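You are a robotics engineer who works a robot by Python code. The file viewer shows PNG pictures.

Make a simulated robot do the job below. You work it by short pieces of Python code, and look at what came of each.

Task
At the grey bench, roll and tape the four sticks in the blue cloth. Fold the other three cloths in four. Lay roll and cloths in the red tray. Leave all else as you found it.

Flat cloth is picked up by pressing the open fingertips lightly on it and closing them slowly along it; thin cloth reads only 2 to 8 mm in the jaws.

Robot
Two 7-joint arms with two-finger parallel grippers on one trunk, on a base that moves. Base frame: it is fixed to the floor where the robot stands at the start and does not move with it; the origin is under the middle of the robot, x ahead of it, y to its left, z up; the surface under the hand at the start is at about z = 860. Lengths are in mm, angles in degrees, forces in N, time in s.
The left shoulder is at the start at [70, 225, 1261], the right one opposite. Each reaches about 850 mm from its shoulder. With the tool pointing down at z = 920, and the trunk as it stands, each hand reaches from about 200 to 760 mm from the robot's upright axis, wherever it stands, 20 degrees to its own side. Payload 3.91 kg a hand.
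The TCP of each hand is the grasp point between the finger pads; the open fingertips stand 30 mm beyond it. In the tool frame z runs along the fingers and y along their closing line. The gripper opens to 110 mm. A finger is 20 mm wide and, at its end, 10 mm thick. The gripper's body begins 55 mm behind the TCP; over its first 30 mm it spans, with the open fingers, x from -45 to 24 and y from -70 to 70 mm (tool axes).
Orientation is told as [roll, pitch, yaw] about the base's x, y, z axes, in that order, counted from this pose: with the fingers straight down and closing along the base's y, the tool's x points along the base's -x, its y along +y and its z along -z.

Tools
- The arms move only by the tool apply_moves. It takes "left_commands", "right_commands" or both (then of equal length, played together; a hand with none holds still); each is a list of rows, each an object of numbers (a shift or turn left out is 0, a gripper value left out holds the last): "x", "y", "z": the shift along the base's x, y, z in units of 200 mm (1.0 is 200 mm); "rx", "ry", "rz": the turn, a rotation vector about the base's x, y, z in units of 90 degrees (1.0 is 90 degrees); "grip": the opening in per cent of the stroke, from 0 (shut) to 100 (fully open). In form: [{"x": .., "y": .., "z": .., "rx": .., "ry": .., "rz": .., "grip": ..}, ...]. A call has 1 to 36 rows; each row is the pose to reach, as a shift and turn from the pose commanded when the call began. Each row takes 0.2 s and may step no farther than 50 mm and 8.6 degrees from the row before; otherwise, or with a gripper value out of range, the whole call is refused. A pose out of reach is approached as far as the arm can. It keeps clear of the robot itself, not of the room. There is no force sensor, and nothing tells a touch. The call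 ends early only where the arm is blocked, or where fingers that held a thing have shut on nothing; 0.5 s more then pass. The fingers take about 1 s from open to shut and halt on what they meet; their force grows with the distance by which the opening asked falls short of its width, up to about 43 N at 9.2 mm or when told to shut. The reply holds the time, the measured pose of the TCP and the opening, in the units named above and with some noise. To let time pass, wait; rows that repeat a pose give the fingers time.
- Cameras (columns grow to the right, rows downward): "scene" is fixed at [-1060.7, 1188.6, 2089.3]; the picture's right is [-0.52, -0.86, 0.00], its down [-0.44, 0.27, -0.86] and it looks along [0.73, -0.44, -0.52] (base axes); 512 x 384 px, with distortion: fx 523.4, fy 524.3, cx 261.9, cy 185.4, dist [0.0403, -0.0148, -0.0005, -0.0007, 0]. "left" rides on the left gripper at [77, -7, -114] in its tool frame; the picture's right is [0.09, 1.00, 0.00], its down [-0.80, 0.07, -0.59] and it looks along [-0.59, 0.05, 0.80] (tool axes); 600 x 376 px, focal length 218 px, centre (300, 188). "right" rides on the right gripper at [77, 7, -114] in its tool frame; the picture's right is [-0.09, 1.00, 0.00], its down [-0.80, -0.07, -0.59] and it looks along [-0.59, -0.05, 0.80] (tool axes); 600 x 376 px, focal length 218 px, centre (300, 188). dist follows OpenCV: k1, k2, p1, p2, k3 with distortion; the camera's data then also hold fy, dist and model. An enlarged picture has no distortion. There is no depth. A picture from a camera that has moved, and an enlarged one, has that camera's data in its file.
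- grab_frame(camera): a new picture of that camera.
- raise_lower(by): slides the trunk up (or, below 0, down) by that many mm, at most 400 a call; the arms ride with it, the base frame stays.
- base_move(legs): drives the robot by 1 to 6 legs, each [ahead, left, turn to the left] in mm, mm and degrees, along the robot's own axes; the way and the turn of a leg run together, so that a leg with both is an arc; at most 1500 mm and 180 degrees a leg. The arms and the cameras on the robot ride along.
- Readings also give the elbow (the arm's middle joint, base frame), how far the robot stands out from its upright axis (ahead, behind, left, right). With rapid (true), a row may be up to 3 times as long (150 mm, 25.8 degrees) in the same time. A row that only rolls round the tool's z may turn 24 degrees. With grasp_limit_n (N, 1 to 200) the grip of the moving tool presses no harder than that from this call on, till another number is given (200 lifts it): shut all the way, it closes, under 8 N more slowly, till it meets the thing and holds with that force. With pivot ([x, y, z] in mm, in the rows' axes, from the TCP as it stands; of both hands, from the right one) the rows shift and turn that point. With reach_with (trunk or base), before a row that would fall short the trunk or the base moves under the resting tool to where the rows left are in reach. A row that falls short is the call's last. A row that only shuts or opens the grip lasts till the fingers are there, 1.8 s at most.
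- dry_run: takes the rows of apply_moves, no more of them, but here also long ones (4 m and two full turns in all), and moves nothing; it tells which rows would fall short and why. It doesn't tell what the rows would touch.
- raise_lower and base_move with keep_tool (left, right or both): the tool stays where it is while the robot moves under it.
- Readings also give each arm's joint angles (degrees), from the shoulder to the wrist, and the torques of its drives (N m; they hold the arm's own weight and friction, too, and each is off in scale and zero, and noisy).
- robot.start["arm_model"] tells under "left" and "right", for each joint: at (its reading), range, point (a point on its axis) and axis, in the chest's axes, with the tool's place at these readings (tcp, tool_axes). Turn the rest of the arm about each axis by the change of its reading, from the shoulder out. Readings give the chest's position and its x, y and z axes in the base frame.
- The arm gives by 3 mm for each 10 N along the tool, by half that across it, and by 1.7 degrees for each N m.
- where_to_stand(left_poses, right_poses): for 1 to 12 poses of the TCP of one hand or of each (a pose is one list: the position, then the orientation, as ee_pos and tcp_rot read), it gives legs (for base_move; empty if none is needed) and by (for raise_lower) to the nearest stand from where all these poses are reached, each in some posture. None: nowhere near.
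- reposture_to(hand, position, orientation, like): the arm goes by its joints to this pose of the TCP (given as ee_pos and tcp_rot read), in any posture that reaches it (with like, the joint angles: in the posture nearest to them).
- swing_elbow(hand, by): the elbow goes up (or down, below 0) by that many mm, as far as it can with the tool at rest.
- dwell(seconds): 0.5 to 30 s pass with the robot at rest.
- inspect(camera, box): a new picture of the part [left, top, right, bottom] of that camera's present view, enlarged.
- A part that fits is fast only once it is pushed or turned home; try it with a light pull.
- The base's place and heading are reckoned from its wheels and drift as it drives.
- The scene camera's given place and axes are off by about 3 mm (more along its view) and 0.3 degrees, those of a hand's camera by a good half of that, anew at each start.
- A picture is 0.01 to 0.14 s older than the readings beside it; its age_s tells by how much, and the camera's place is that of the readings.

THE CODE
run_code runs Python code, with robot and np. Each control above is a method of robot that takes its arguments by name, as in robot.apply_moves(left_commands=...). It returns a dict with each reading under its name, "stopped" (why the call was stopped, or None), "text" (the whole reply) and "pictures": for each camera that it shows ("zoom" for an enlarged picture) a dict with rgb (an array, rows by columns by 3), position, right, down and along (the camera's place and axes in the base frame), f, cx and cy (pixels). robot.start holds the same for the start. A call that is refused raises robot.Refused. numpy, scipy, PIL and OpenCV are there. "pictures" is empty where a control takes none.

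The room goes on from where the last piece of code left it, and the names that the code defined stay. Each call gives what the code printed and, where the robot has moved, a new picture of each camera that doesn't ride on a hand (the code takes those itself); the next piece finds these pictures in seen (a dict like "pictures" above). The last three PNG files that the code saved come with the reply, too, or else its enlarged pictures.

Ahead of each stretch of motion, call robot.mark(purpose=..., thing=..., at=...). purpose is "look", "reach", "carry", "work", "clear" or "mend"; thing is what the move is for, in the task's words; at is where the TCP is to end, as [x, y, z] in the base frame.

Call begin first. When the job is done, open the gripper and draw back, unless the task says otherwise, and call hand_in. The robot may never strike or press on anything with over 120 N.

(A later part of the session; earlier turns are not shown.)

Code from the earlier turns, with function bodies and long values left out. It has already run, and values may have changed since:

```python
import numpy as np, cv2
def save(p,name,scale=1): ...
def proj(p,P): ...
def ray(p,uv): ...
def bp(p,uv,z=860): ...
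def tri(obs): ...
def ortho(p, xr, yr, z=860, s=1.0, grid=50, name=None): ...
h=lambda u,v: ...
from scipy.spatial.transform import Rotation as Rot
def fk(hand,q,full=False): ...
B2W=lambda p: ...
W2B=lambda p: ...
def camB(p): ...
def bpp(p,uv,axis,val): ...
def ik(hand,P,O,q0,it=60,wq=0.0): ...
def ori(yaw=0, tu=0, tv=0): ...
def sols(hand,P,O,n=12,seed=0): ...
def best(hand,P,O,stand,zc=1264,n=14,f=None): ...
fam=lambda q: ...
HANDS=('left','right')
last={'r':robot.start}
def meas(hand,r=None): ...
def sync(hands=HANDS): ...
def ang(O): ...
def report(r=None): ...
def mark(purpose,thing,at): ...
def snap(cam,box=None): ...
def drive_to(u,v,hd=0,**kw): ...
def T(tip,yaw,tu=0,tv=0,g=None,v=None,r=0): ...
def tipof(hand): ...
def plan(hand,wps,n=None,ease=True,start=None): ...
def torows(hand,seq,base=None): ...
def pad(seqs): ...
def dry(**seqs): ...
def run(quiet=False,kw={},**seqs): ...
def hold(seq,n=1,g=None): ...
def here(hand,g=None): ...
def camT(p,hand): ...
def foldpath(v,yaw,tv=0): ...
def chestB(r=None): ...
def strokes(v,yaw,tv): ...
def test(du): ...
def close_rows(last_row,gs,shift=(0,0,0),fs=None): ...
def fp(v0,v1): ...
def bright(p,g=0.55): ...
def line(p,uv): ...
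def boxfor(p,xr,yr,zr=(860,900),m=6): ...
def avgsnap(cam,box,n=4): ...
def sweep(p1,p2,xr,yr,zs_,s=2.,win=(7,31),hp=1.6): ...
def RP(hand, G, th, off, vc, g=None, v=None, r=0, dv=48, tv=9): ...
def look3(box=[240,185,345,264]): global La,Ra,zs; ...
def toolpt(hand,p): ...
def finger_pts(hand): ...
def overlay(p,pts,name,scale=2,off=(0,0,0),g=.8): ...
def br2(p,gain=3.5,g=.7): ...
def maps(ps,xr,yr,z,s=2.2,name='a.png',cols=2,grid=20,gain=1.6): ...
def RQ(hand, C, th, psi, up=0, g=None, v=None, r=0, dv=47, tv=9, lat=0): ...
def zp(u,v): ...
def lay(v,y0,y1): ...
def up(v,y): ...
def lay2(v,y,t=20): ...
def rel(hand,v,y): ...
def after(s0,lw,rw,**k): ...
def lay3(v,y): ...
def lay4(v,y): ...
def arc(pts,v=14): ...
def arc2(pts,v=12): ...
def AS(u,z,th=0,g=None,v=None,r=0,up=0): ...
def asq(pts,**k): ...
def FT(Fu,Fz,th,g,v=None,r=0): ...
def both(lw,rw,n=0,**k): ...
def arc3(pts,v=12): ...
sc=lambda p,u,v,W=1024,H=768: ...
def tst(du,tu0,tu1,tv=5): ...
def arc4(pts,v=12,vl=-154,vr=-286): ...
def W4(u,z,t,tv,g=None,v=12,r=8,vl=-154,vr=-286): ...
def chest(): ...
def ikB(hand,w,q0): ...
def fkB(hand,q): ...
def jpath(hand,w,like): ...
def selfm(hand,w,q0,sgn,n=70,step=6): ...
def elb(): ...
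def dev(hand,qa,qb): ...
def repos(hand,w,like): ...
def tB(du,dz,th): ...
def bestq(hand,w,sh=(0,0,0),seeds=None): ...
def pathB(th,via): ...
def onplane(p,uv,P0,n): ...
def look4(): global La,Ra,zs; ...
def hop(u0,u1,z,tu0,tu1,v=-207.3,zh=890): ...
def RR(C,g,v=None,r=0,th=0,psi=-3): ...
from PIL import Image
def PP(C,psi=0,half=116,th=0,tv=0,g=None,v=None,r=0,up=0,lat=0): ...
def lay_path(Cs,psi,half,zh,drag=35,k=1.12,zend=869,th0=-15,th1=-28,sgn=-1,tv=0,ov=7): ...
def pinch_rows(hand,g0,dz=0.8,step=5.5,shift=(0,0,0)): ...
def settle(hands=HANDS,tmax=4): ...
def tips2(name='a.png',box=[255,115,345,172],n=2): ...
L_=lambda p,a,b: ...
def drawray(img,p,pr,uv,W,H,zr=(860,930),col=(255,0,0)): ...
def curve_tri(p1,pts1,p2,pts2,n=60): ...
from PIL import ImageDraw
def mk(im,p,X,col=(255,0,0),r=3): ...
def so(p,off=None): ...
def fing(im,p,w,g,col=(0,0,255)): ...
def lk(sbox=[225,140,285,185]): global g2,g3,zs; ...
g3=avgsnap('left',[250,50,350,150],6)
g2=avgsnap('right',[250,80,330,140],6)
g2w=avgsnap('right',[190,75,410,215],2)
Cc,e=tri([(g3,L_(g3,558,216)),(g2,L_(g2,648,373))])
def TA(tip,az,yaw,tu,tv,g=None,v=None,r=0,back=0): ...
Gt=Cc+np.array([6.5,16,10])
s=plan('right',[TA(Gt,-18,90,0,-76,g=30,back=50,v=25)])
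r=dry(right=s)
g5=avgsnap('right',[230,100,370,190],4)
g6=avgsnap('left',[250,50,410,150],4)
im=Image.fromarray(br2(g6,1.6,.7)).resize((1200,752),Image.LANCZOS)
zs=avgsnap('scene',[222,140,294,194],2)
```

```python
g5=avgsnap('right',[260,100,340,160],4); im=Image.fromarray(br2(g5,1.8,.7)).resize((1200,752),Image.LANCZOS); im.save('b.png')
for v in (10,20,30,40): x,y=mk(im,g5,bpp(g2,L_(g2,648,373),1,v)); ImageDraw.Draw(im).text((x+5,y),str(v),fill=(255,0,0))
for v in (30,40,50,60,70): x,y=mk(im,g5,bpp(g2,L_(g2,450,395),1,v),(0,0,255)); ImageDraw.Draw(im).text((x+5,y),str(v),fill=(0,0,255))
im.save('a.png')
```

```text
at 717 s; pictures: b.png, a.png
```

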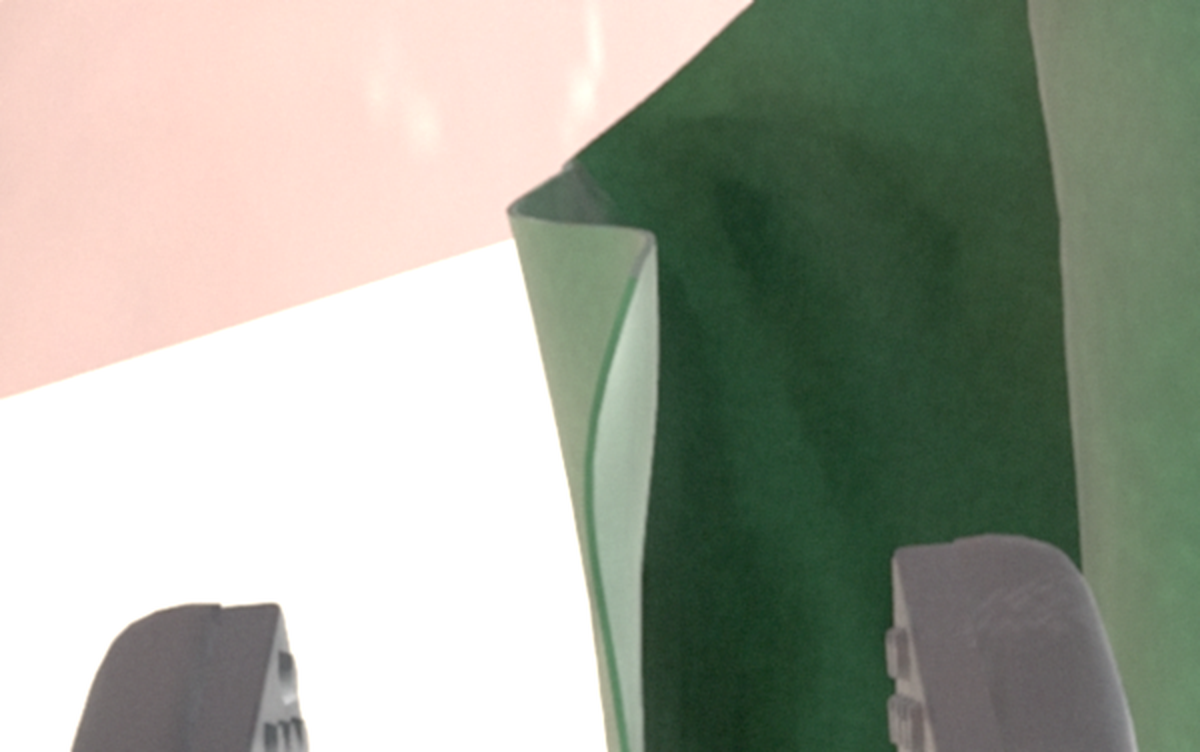

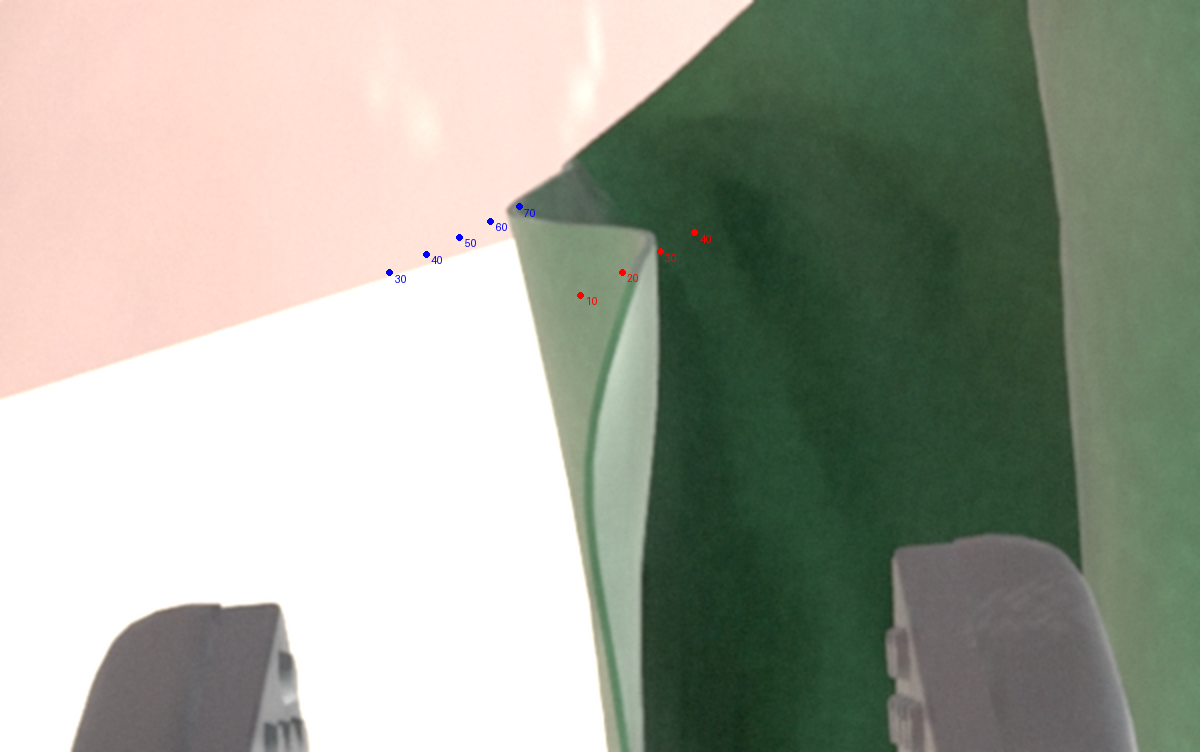

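```python
Gt=np.array([612.5,41,1057.])
mark('reach','green cloth',TA(Gt,-18,90,0,-76)['P'])
s=plan('right',[TA(Gt,-18,90,0,-76,g=26,back=25,v=18),TA(Gt,-18,90,0,-76,g=26,v=12)])
run(right=s,quiet=True)
g5=avgsnap('right',[230,100,370,190],2); Image.fromarray(br2(g5,1.8,.7)).resize((1200,752),Image.LANCZOS).save('b.png')
g6=avgsnap('left',[250,50,410,150],2); Image.fromarray(br2(g6,1.6,.7)).resize((1200,752),Image.LANCZOS).save('a.png')
report()
```

```text
t 718.5 stopped None
left [ 594.9   56.9 1279.7] [-179.9    0.1   12.2] err [-0.1  0.6  0.4] w 2.1 q [ 134.   18. -104.  100.  -67.   42.   -0.]
right [ 603.3   14.6 1064.7] [ 36.8 -50.9 -67.1] err [-0.2  1.3  0.4] w 25.3 q [  76.   68. -116.  118.   10.   18.   60.]
stand [168.4  75.8] 0.6 chest z 1336.1
at 718 s; pictures: scene, b.png, a.png
```

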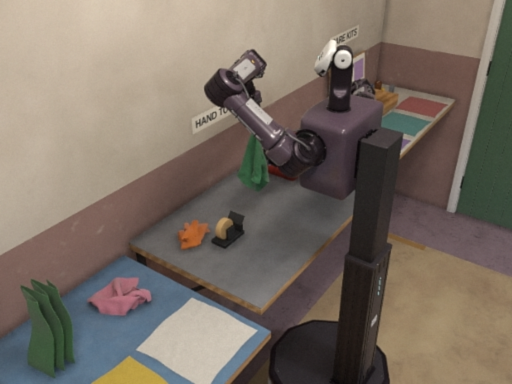

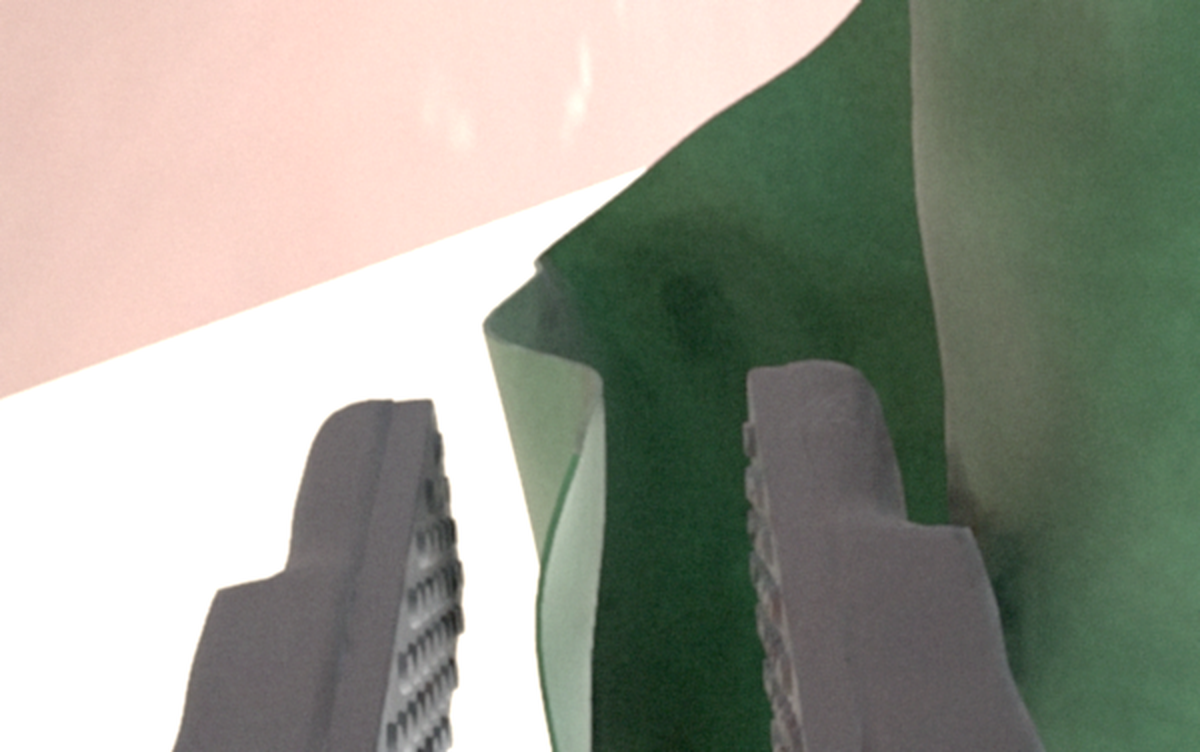

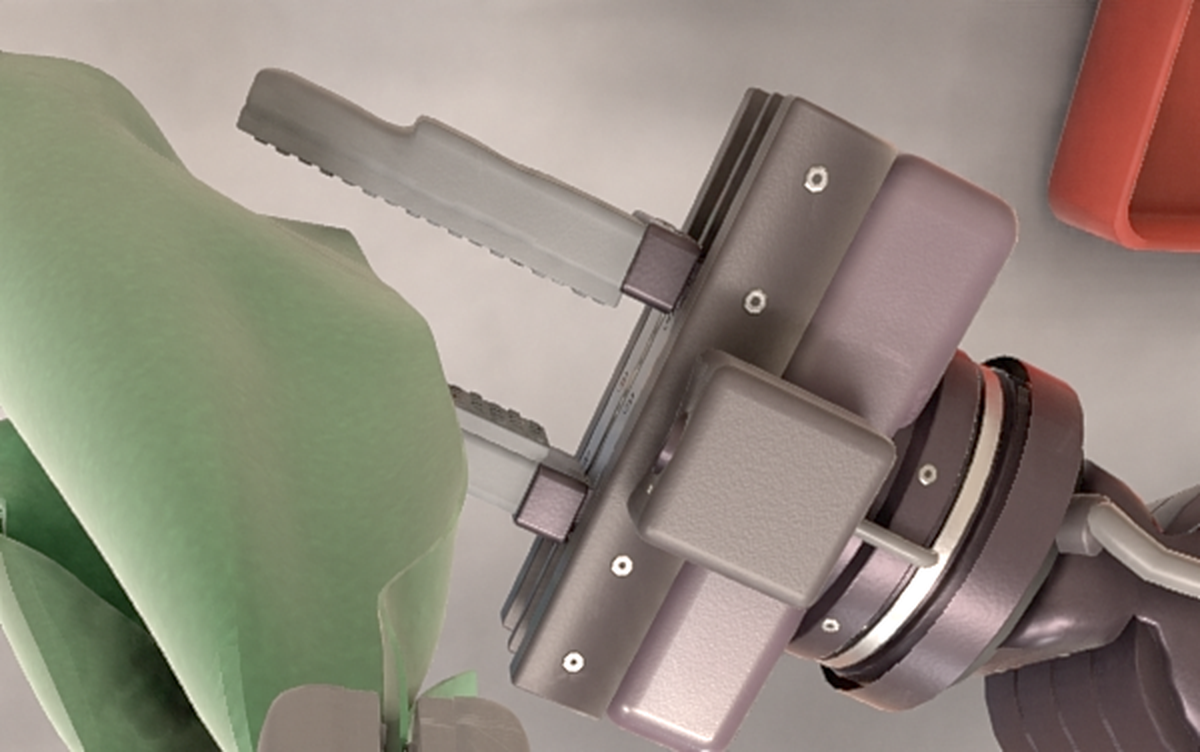

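```python
try: run(right=here('right',0),kw=dict(grasp_limit_n=22))
except RuntimeError: pass
settle(('right',))
g5=avgsnap('right',[230,100,370,190],2); Image.fromarray(br2(g5,1.8,.7)).resize((1200,752),Image.LANCZOS).save('b.png')
g6=avgsnap('left',[250,50,410,150],2); Image.fromarray(br2(g6,1.6,.7)).resize((1200,752),Image.LANCZOS).save('a.png')
# plan check: postures for spreading and laying
st=np.array([168.4,75.8,0])
def PY(C,psi,half,yl,yr,thl=0,thr=0,tvl=0,tvr=0,g=None,v=None,r=0,dz=0):
    Rz=Rot.from_rotvec([0,0,np.radians(psi)]).as_matrix(); out=[]
    for sg,y,th,tv in ((1,yl,thl,tvl),(-1,yr,thr,tvr)):
        O=Rz@ori(y,th,sg*tv); tip=np.array(C,float)+Rz@np.array([0,sg*half,sg*dz/2]); out.append(dict(P=tip-30*O[:,2],O=O,g=g,v=v,r=r))
    return out
for u0,v0 in ((168,76),(60,-100),(0,-130)):
    sh=np.array([u0,v0,0])-st
    for nm,W in (('start',PY([625,15,1085],38,102,-360,90,-15,-20,8,10)),('end',PY([420,-145,866],38,102,-360,90,-5,-20,0,0))):
        print(u0,v0,nm,[bestq(k,w,sh) for k,w in zip(HANDS,W)])
```

```text
t 719.9 stopped None
left [ 594.9   56.9 1279.7] [-179.9    0.1   12.2] err [-0.1  0.6  0.4] w 2.1 q [ 134.   18. -104.  100.  -67.   42.   -0.]
right [ 602.9   14.8 1064.8] [ 36.3 -51.1 -67.2] err [-0.6  1.5  0.5] w 1.6 q [  76.   68. -116.  118.   10.   18.   61.]
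stand [168.5  75.7] 0.6 chest z 1336.1
168 76 start [(22, array([ 130.,    8., -117.,  122.,  -60.,    8., -123.]), array([ 471.,  325., 1519.])), (29, array([ 114.,   49., -117.,  106.,  -55.,   16.,   20.]), array([ 435., -364., 1409.]))]
168 76 end [None, (19, array([  70.,   92., -118.,  125.,  -27.,  -18.,  -22.]), array([ 244., -449., 1321.]))]
60 -100 start [(11, array([ 131.,   36., -135.,  115.,  -57.,    5., -161.]), array([ 325.,  291., 1489.])), (30, array([ 107.,   10., -117.,   66.,  -50.,   26.,   27.]), array([ 420., -355., 1410.]))]
60 -100 end [(22, array([  87.,    7., -124.,  112.,  -62.,  -18., -130.]), array([ 426.,  148., 1309.])), (33, array([ 51.,  53., -83., 111., -51., -34.,   3.]), array([ 288., -550., 1209.]))]
0 -130 start [(3, array([ 132.,   30., -144.,  102.,  -49.,   12., -168.]), array([ 274.,  238., 1499.])), (15, array([ 103.,   -8., -131.,   38.,  -43.,   44.,   29.]), array([ 361., -295., 1387.]))]
0 -130 end [(23, array([  88.,   15., -123.,  107.,  -61.,  -15., -143.]), array([ 360.,  161., 1312.])), (38, array([  72.,   41., -104.,  100.,  -46.,  -23.,   12.]), array([ 300., -534., 1254.]))]
at 720 s; pictures: scene, b.png, a.png
```

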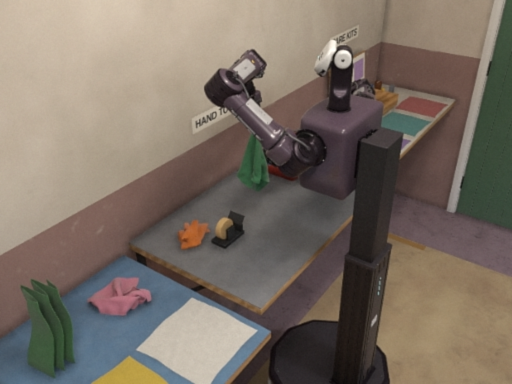

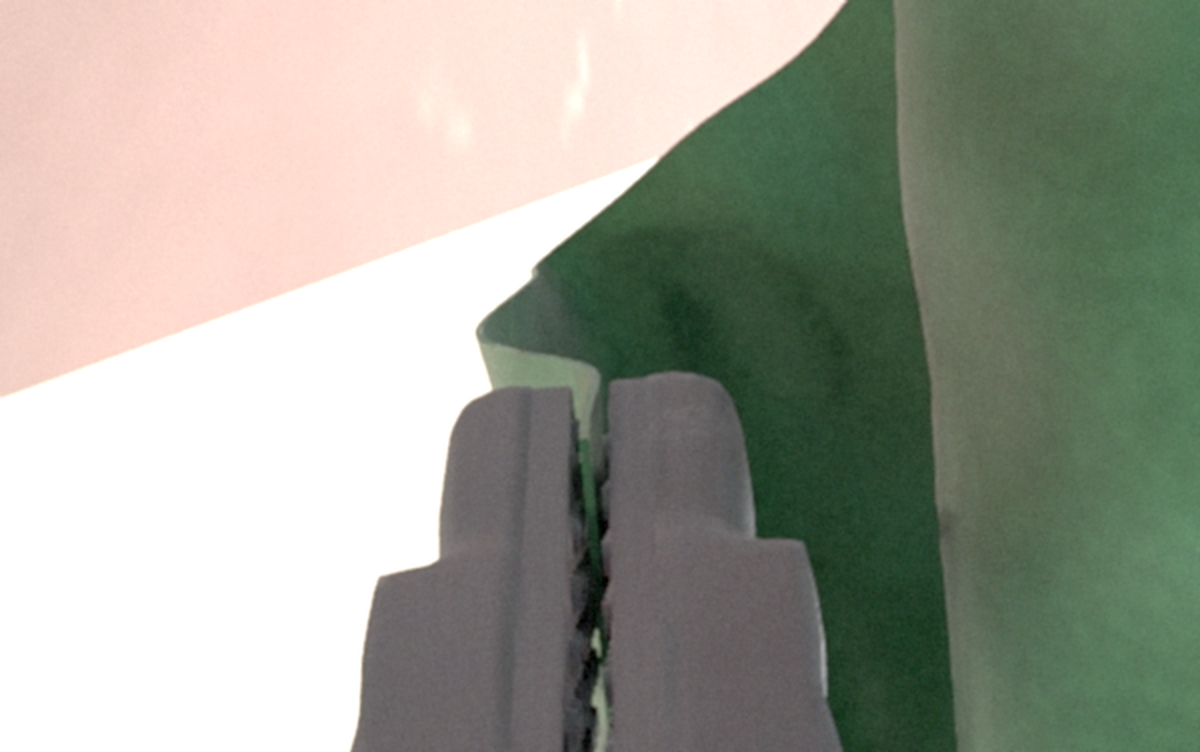

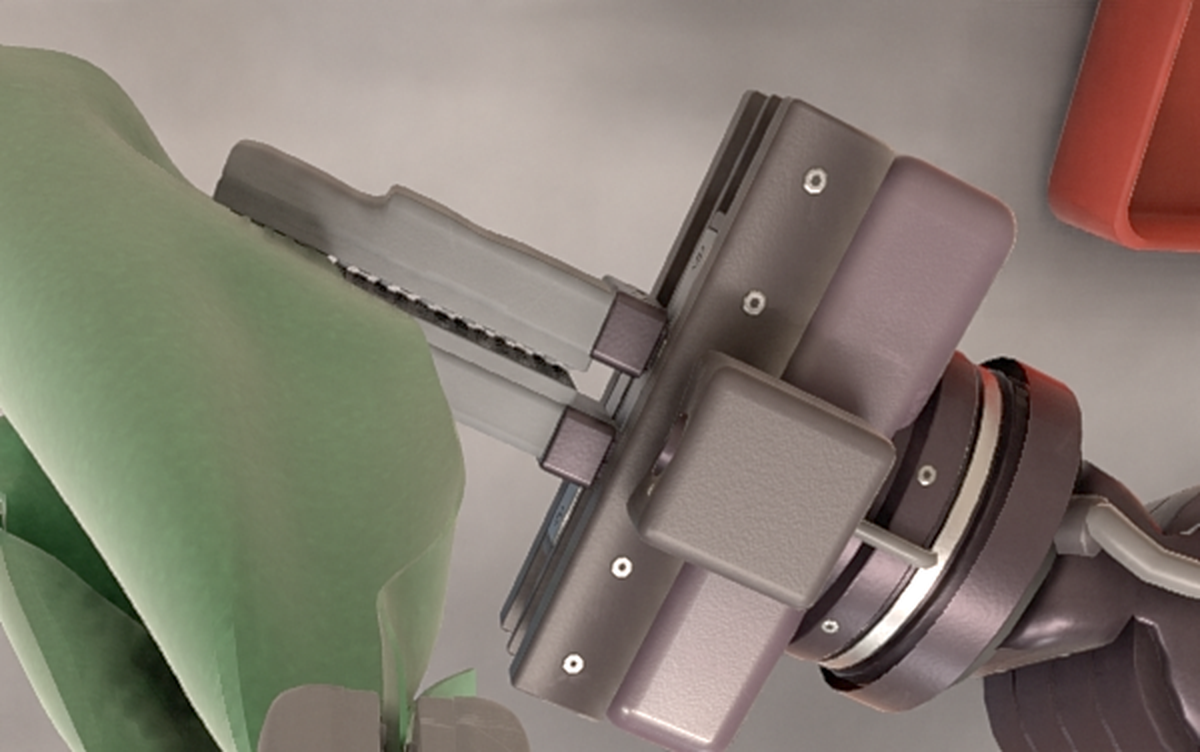

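```python
mark('carry','green cloth',[690,40,1160])
drive_to(120,-95)
tl=np.array(tipof('left')); tr=np.array(tipof('right')); print(tl,tr)
def spread_pts(tl,tr,Cend,psi,half,fs,yl0,yl1,tvl0,tvl1,az0,tvr0,tvr1,thl=0,thr=0,slack=6):
    C0=(tl+tr)/2; d0=(tl-tr); h0=np.linalg.norm(d0)/2; d0=d0/np.linalg.norm(d0); d1=np.array([-np.sin(np.radians(psi)),np.cos(np.radians(psi)),0]); om=np.arccos(d0@d1); out=[]
    for f in fs:
        d=(np.sin((1-f)*om)*d0+np.sin(f*om)*d1)/np.sin(om); C=C0+(np.array(Cend)-C0)*f; hf=h0+(half-h0)*f-slack*np.sin(np.pi*f)
        azl=psi*f; L=TA(C+hf*d,azl,yl0+(yl1-yl0)*f-azl,thl*f,tvl0+(tvl1-tvl0)*f,r=25,v=30); R=TA(C-hf*d,az0+(psi-az0)*f,90,thr*f,tvr0+(tvr1-tvr0)*f,r=25,v=30)
        out.append([L,R])
    return out
pts=spread_pts(tl,tr,[690,35,1135],38,95,np.linspace(0,1,7)[1:],-180,-322,12,6,-18,-76,-12,thl=-8,thr=-18)
s=asq(pts); print(len(s['left'])); r=dry(**s)
```

```text
t 722.0 stopped None
left [ 546.2 -118.7 1280. ] [179.4   0.1  12. ] err [0. 0. 0.] w 2.1 q [ 134.   18. -104.  100.  -67.   42.   -1.]
right [ 554.1 -160.3 1064.8] [ 35.3 -52.2 -66.9] err [0. 0. 0.] w 1.8 q [  76.   68. -116.  118.   10.   18.   60.]
stand [116.7 -88.3] 0.1 chest z 1336.1
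[ 546.2 -125.  1250.7] [ 563.4 -132.7 1057.6]
19
19 rows: every row is in reach
at 723 s; pictures: scene
```

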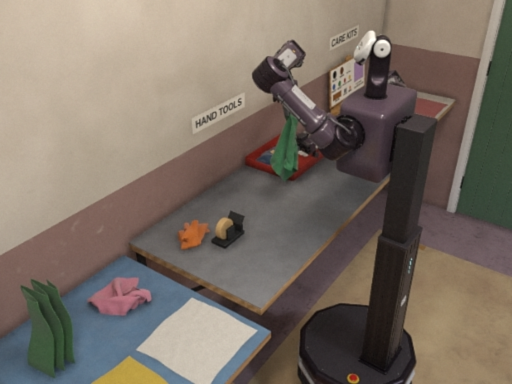

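```python
mark('work','green cloth',[690,35,1165])
try: run(**s,kw=dict(grasp_limit_n=22))
except RuntimeError: pass
GB3=[180,110,300,215]
look3(GB3)
```

```text
t 727.5 stopped None
left [ 627.1  113.  1164.6] [ 37.8 -10.2  -0.2] err [0.8 3.2 0.1] w 2.1 q [ 136.   37. -134.  109.  -62.   20. -166.]
right [ 745.9  -47.1 1163. ] [128.6  -6.9 -20.2] err [0.7 3.3 0.1] w 1.8 q [ 117.    2. -128.   65.  -40.   41.   39.]
stand [116.8 -88.2] 0.1 chest z 1336.2
at 729 s; pictures: scene, a.png, b.png, c.png
```

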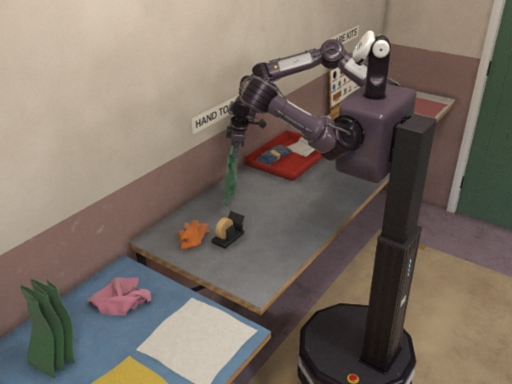

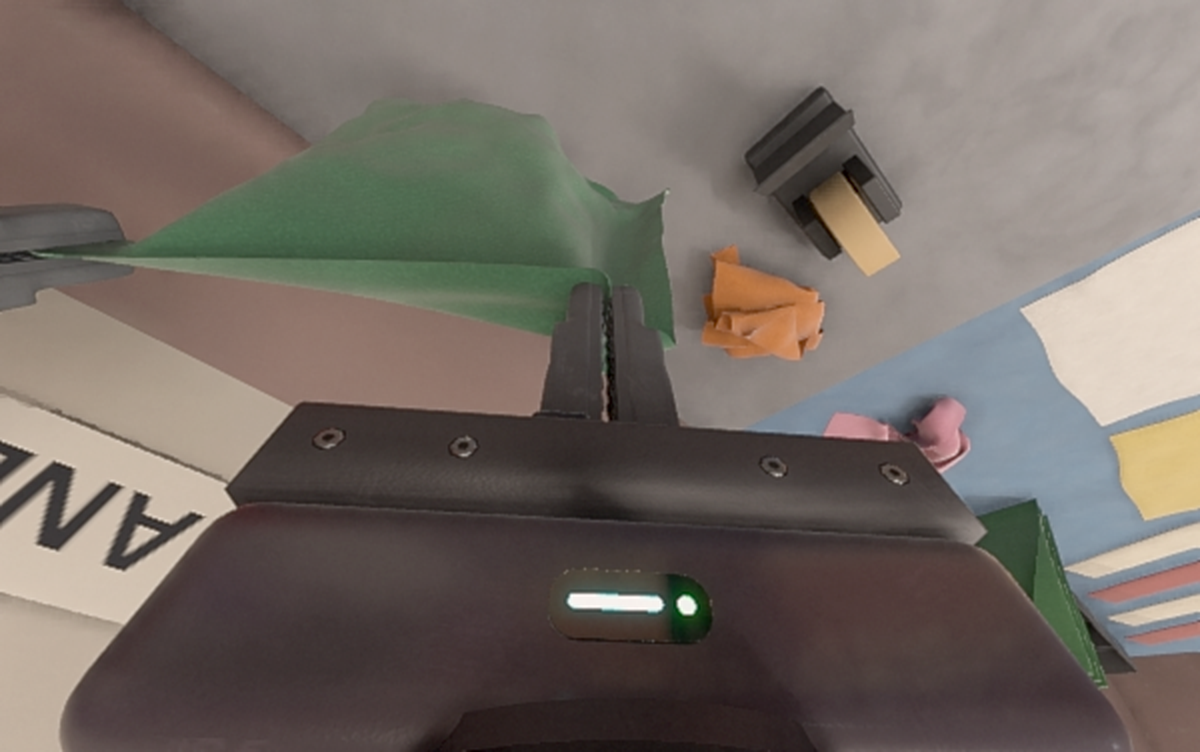

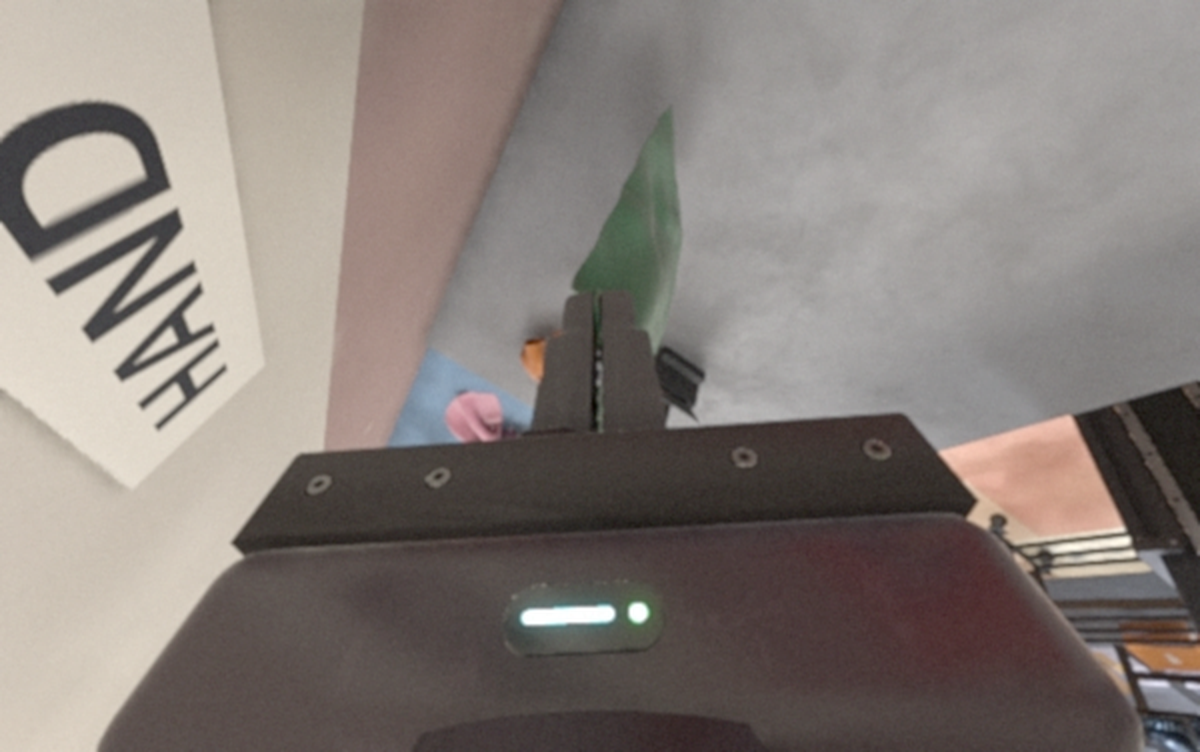

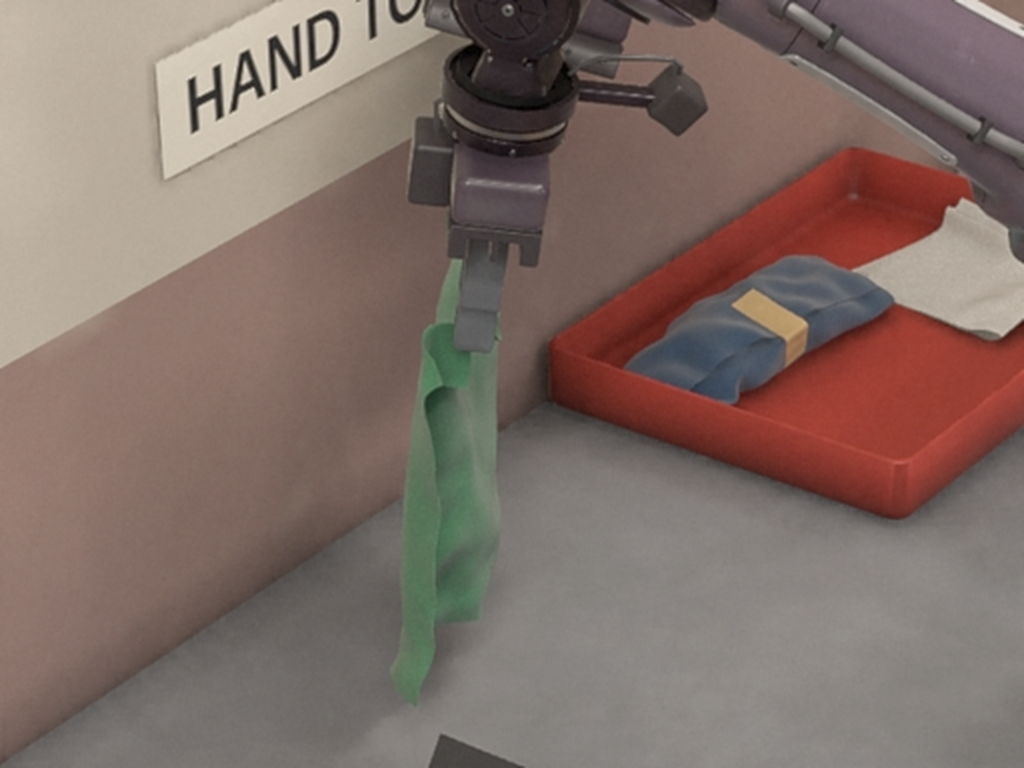

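```python
La=avgsnap('left',[150,20,370,190],3); Ra=snap('right'); zs=avgsnap('scene',[205,140,265,215],3)
Image.fromarray(br2(La,1.6,.7)).resize((1200,752),Image.LANCZOS).save('a.png')
Image.fromarray(br2(zs,1.6,.7)).resize((1024,768),Image.LANCZOS).save('c.png')
Image.fromarray(bright(Ra,.7)).resize((1200,752),Image.LANCZOS).save('b.png')
Lf=snap('left'); zz=snap('scene',GB3)
print('A',tri([(so(zz),sc(zz,415,704)),(Lf,h(668,190))]))
print('D',tri([(Ra,h(669,106)),(Lf,h(378,100))]),tri([(Ra,h(669,106)),(so(zz),sc(zz,476,620))]))
```

```text
A (array([641.4, 157.3, 924.2]), [array([2.7, 1.1]), array([-0.8,  2.2])])
D (array([755.5, -34.5, 916.6]), [array([ 7.3, -1.3]), array([1.7, 7.8])]) (array([749.8, -12.6, 856.3]), [array([7.4, 0.4]), array([-9.9, -1.4])])
at 730 s; pictures: a.png, c.png, b.png
```

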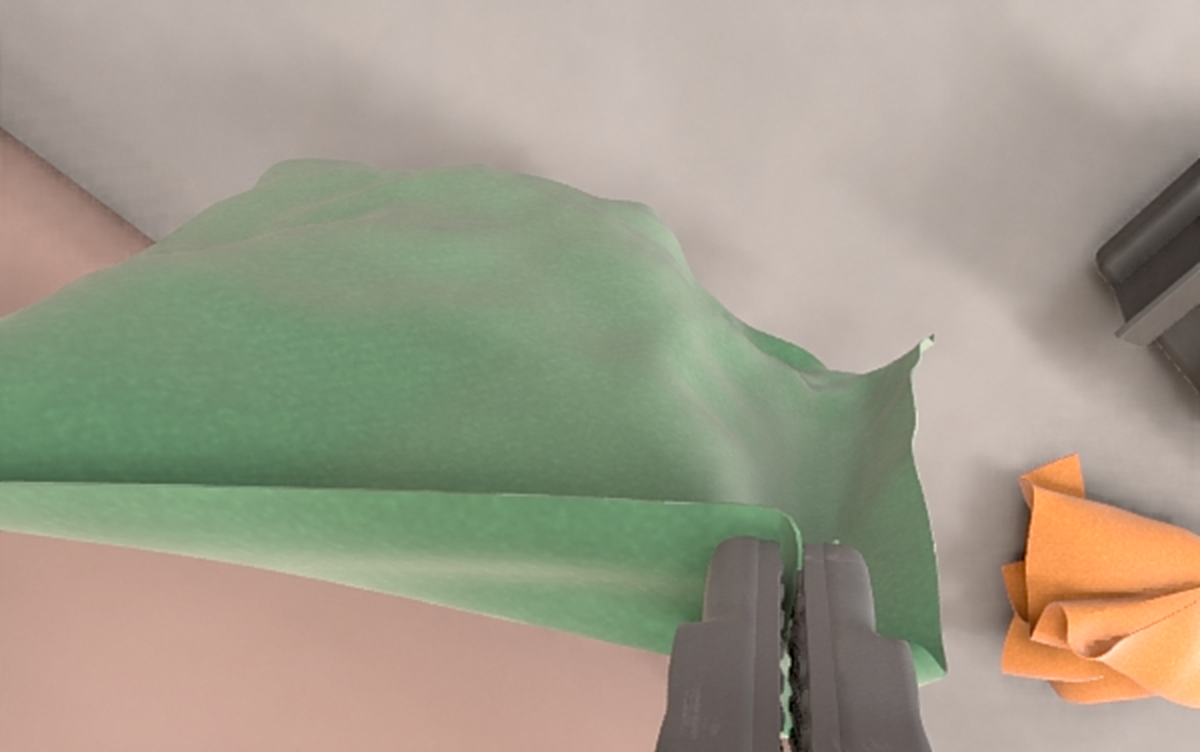

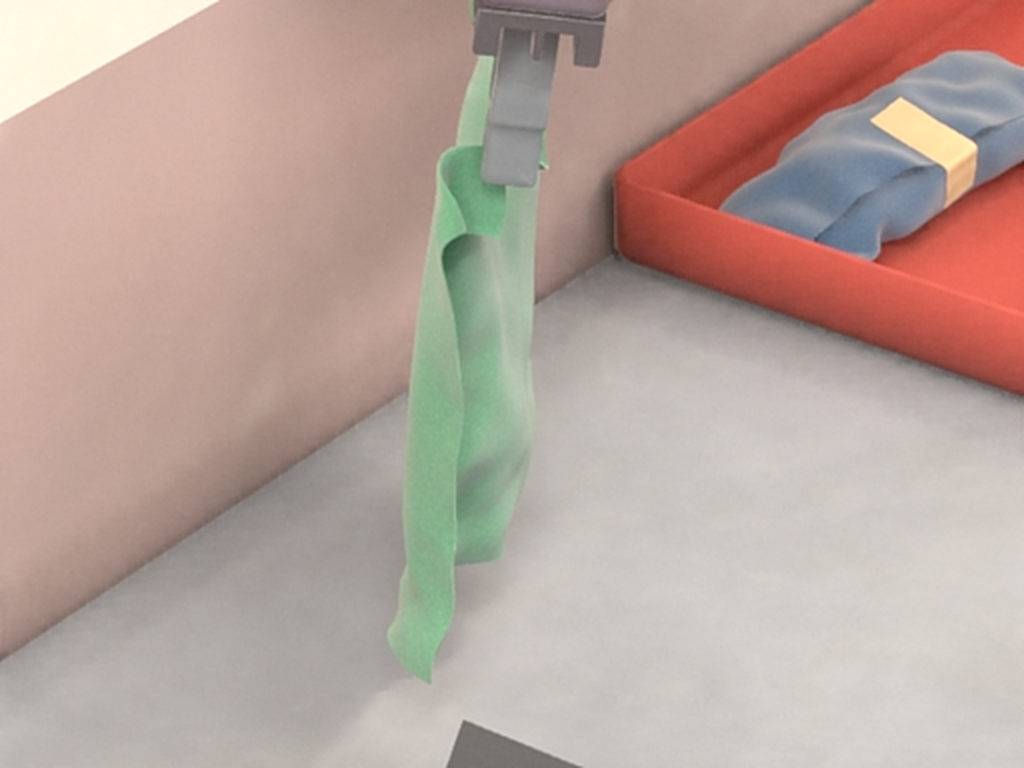

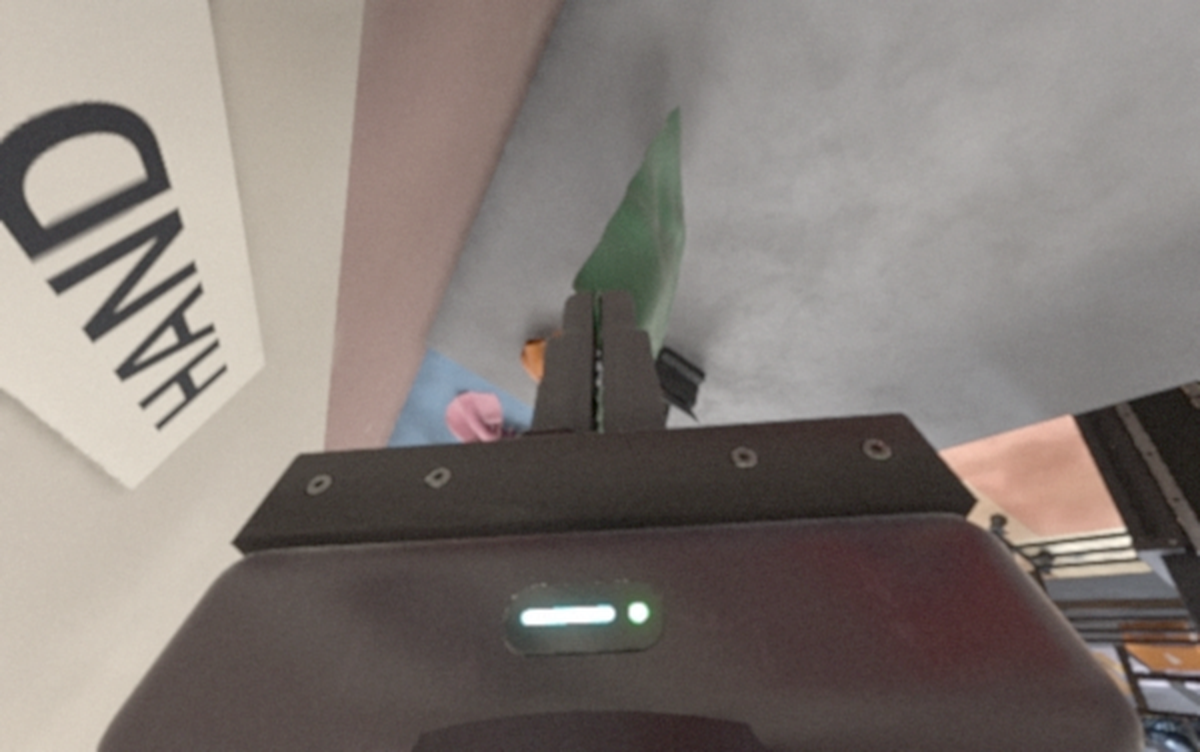

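```python
d=-np.array([np.cos(np.radians(38)),np.sin(np.radians(38))]); S0=np.array([706,44.])
def GP(a,z,thl,thr,tvl=4,tvr=8,half=95,**k): return PY([*(S0+d*a),z],38,half,-360,90,thl,thr,tvl,tvr,**k)
mark('work','green cloth',[*(S0+d*285),896])
s=asq([GP(0,1098,-8,-18,6,12,r=8,v=20),GP(18,1078,-8,-18,r=8,v=15),GP(45,1064,-8,-18,r=8,v=16),GP(78,1056,-8,-18,r=12,v=18),GP(150,992,-6,-18,v=22)])
r=dry(**s)
if 'every row' in r['text']:
    try: run(**s)
    except RuntimeError: pass
look3([195,130,305,213])
```

```text
13 rows: every row is in reach
t 733.2 stopped None
left [ 526.1   27.5 1021.3] [38.  -7.3 -0.8] err [ 0.5  1.3 -0.5] w 2.1 q [ 118.   26. -132.  121.  -54.   -0. -143.]
right [ 642.  -132.  1020.6] [128.   -9.3 -17.5] err [0.4 0.1 0.3] w 1.8 q [ 109.   24. -128.   98.  -38.    9.   36.]
stand [116.8 -88.2] 0.1 chest z 1336.0
at 733 s; pictures: scene, a.png, b.png, c.png
```

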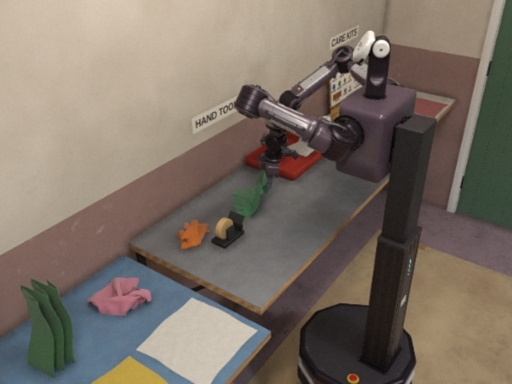

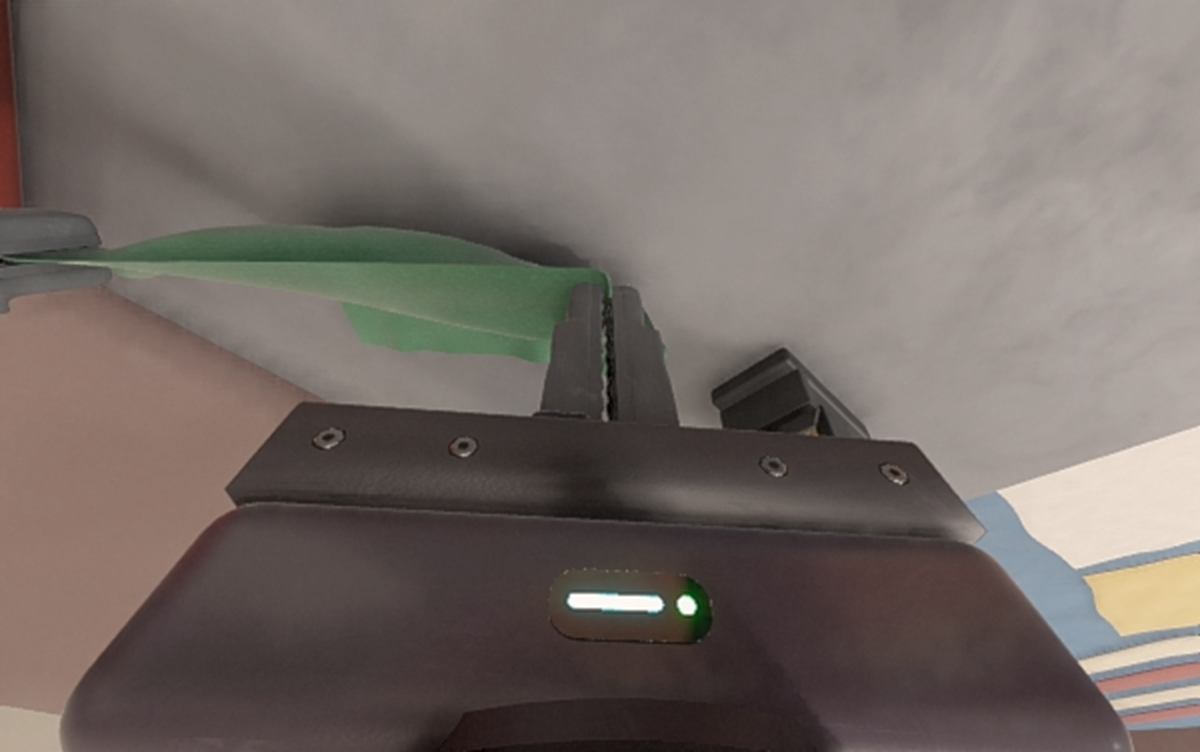

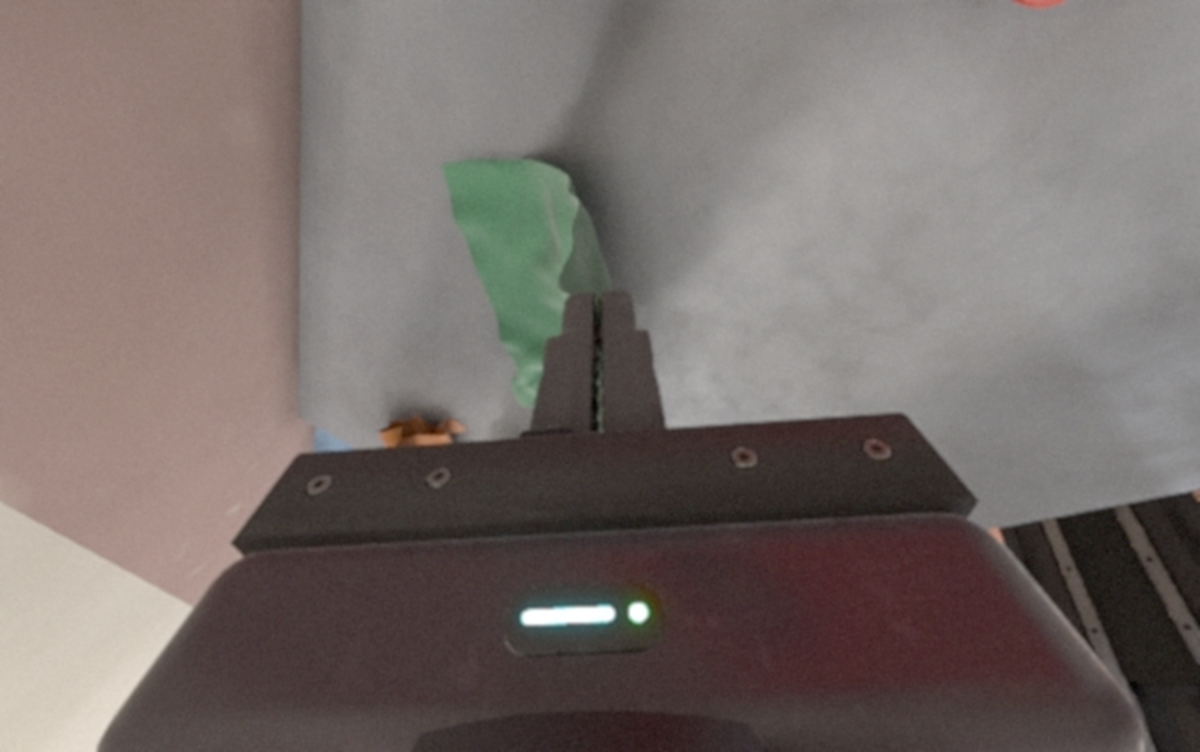

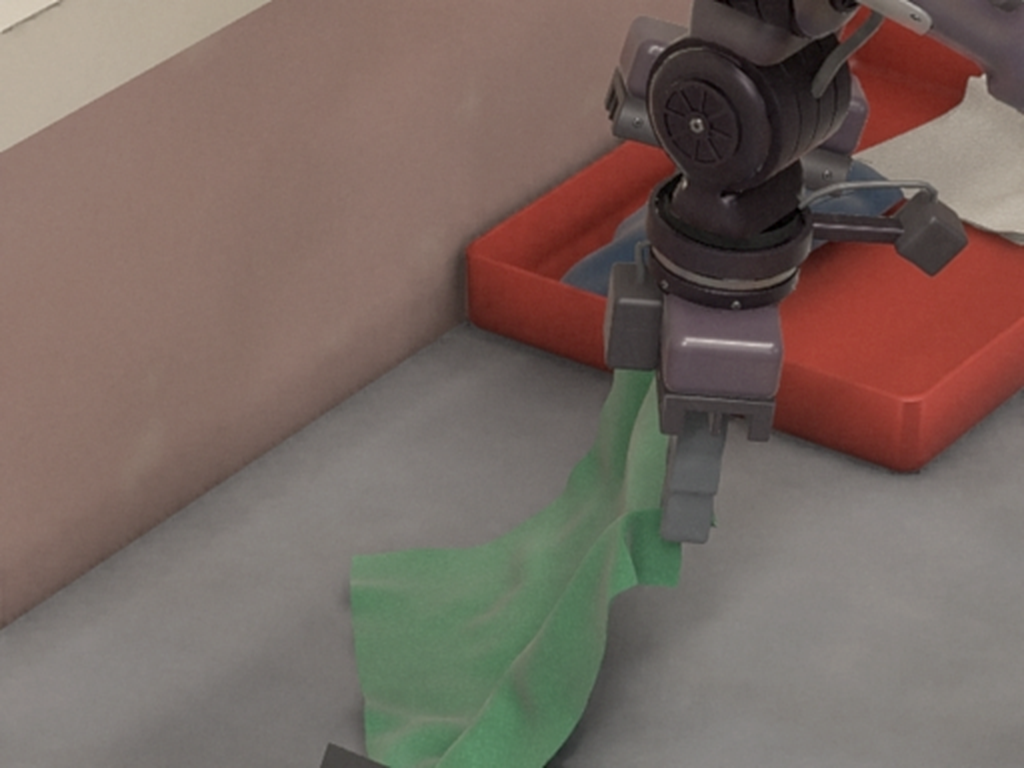

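```python
e=np.array([np.sin(np.radians(38)),-np.cos(np.radians(38))])   # toward the right hand
def GP2(a,lat,z,thl,thr,tvl=0,tvr=4,half=95,zr=0,**k):
    W=PY([*(S0+d*a+e*lat),z],38,half,-360,90,thl,thr,tvl,tvr,**k); W[1]['P']=W[1]['P']+np.array([0,0,zr]); return W
s=asq([GP2(255,-4,897,-2,-20,r=12,v=22),GP2(287,14,865,0,-22,zr=5,v=12)])
r=dry(**s)
if 'every row' in r['text']:
    try: run(**s)
    except RuntimeError: pass
GB4=[222,160,322,235]
look3(GB4)
```

```text
12 rows: every row is in reach
t 736.6 stopped None
left [430.1 -67.8 894.8] [37.9  0.   0.1] err [ 0.1  1.1 -0.2] w 2.1 q [  92.    6. -129.  110.  -52.  -10. -132.]
right [ 539.8 -226.9  897.7] [126.8 -15.  -16.6] err [ 0.4  0.3 -0. ] w 1.8 q [  85.   49. -125.  112.  -31.  -20.   13.]
stand [116.8 -88.2] 0.1 chest z 1335.8
at 737 s; pictures: scene, a.png, b.png, c.png
```

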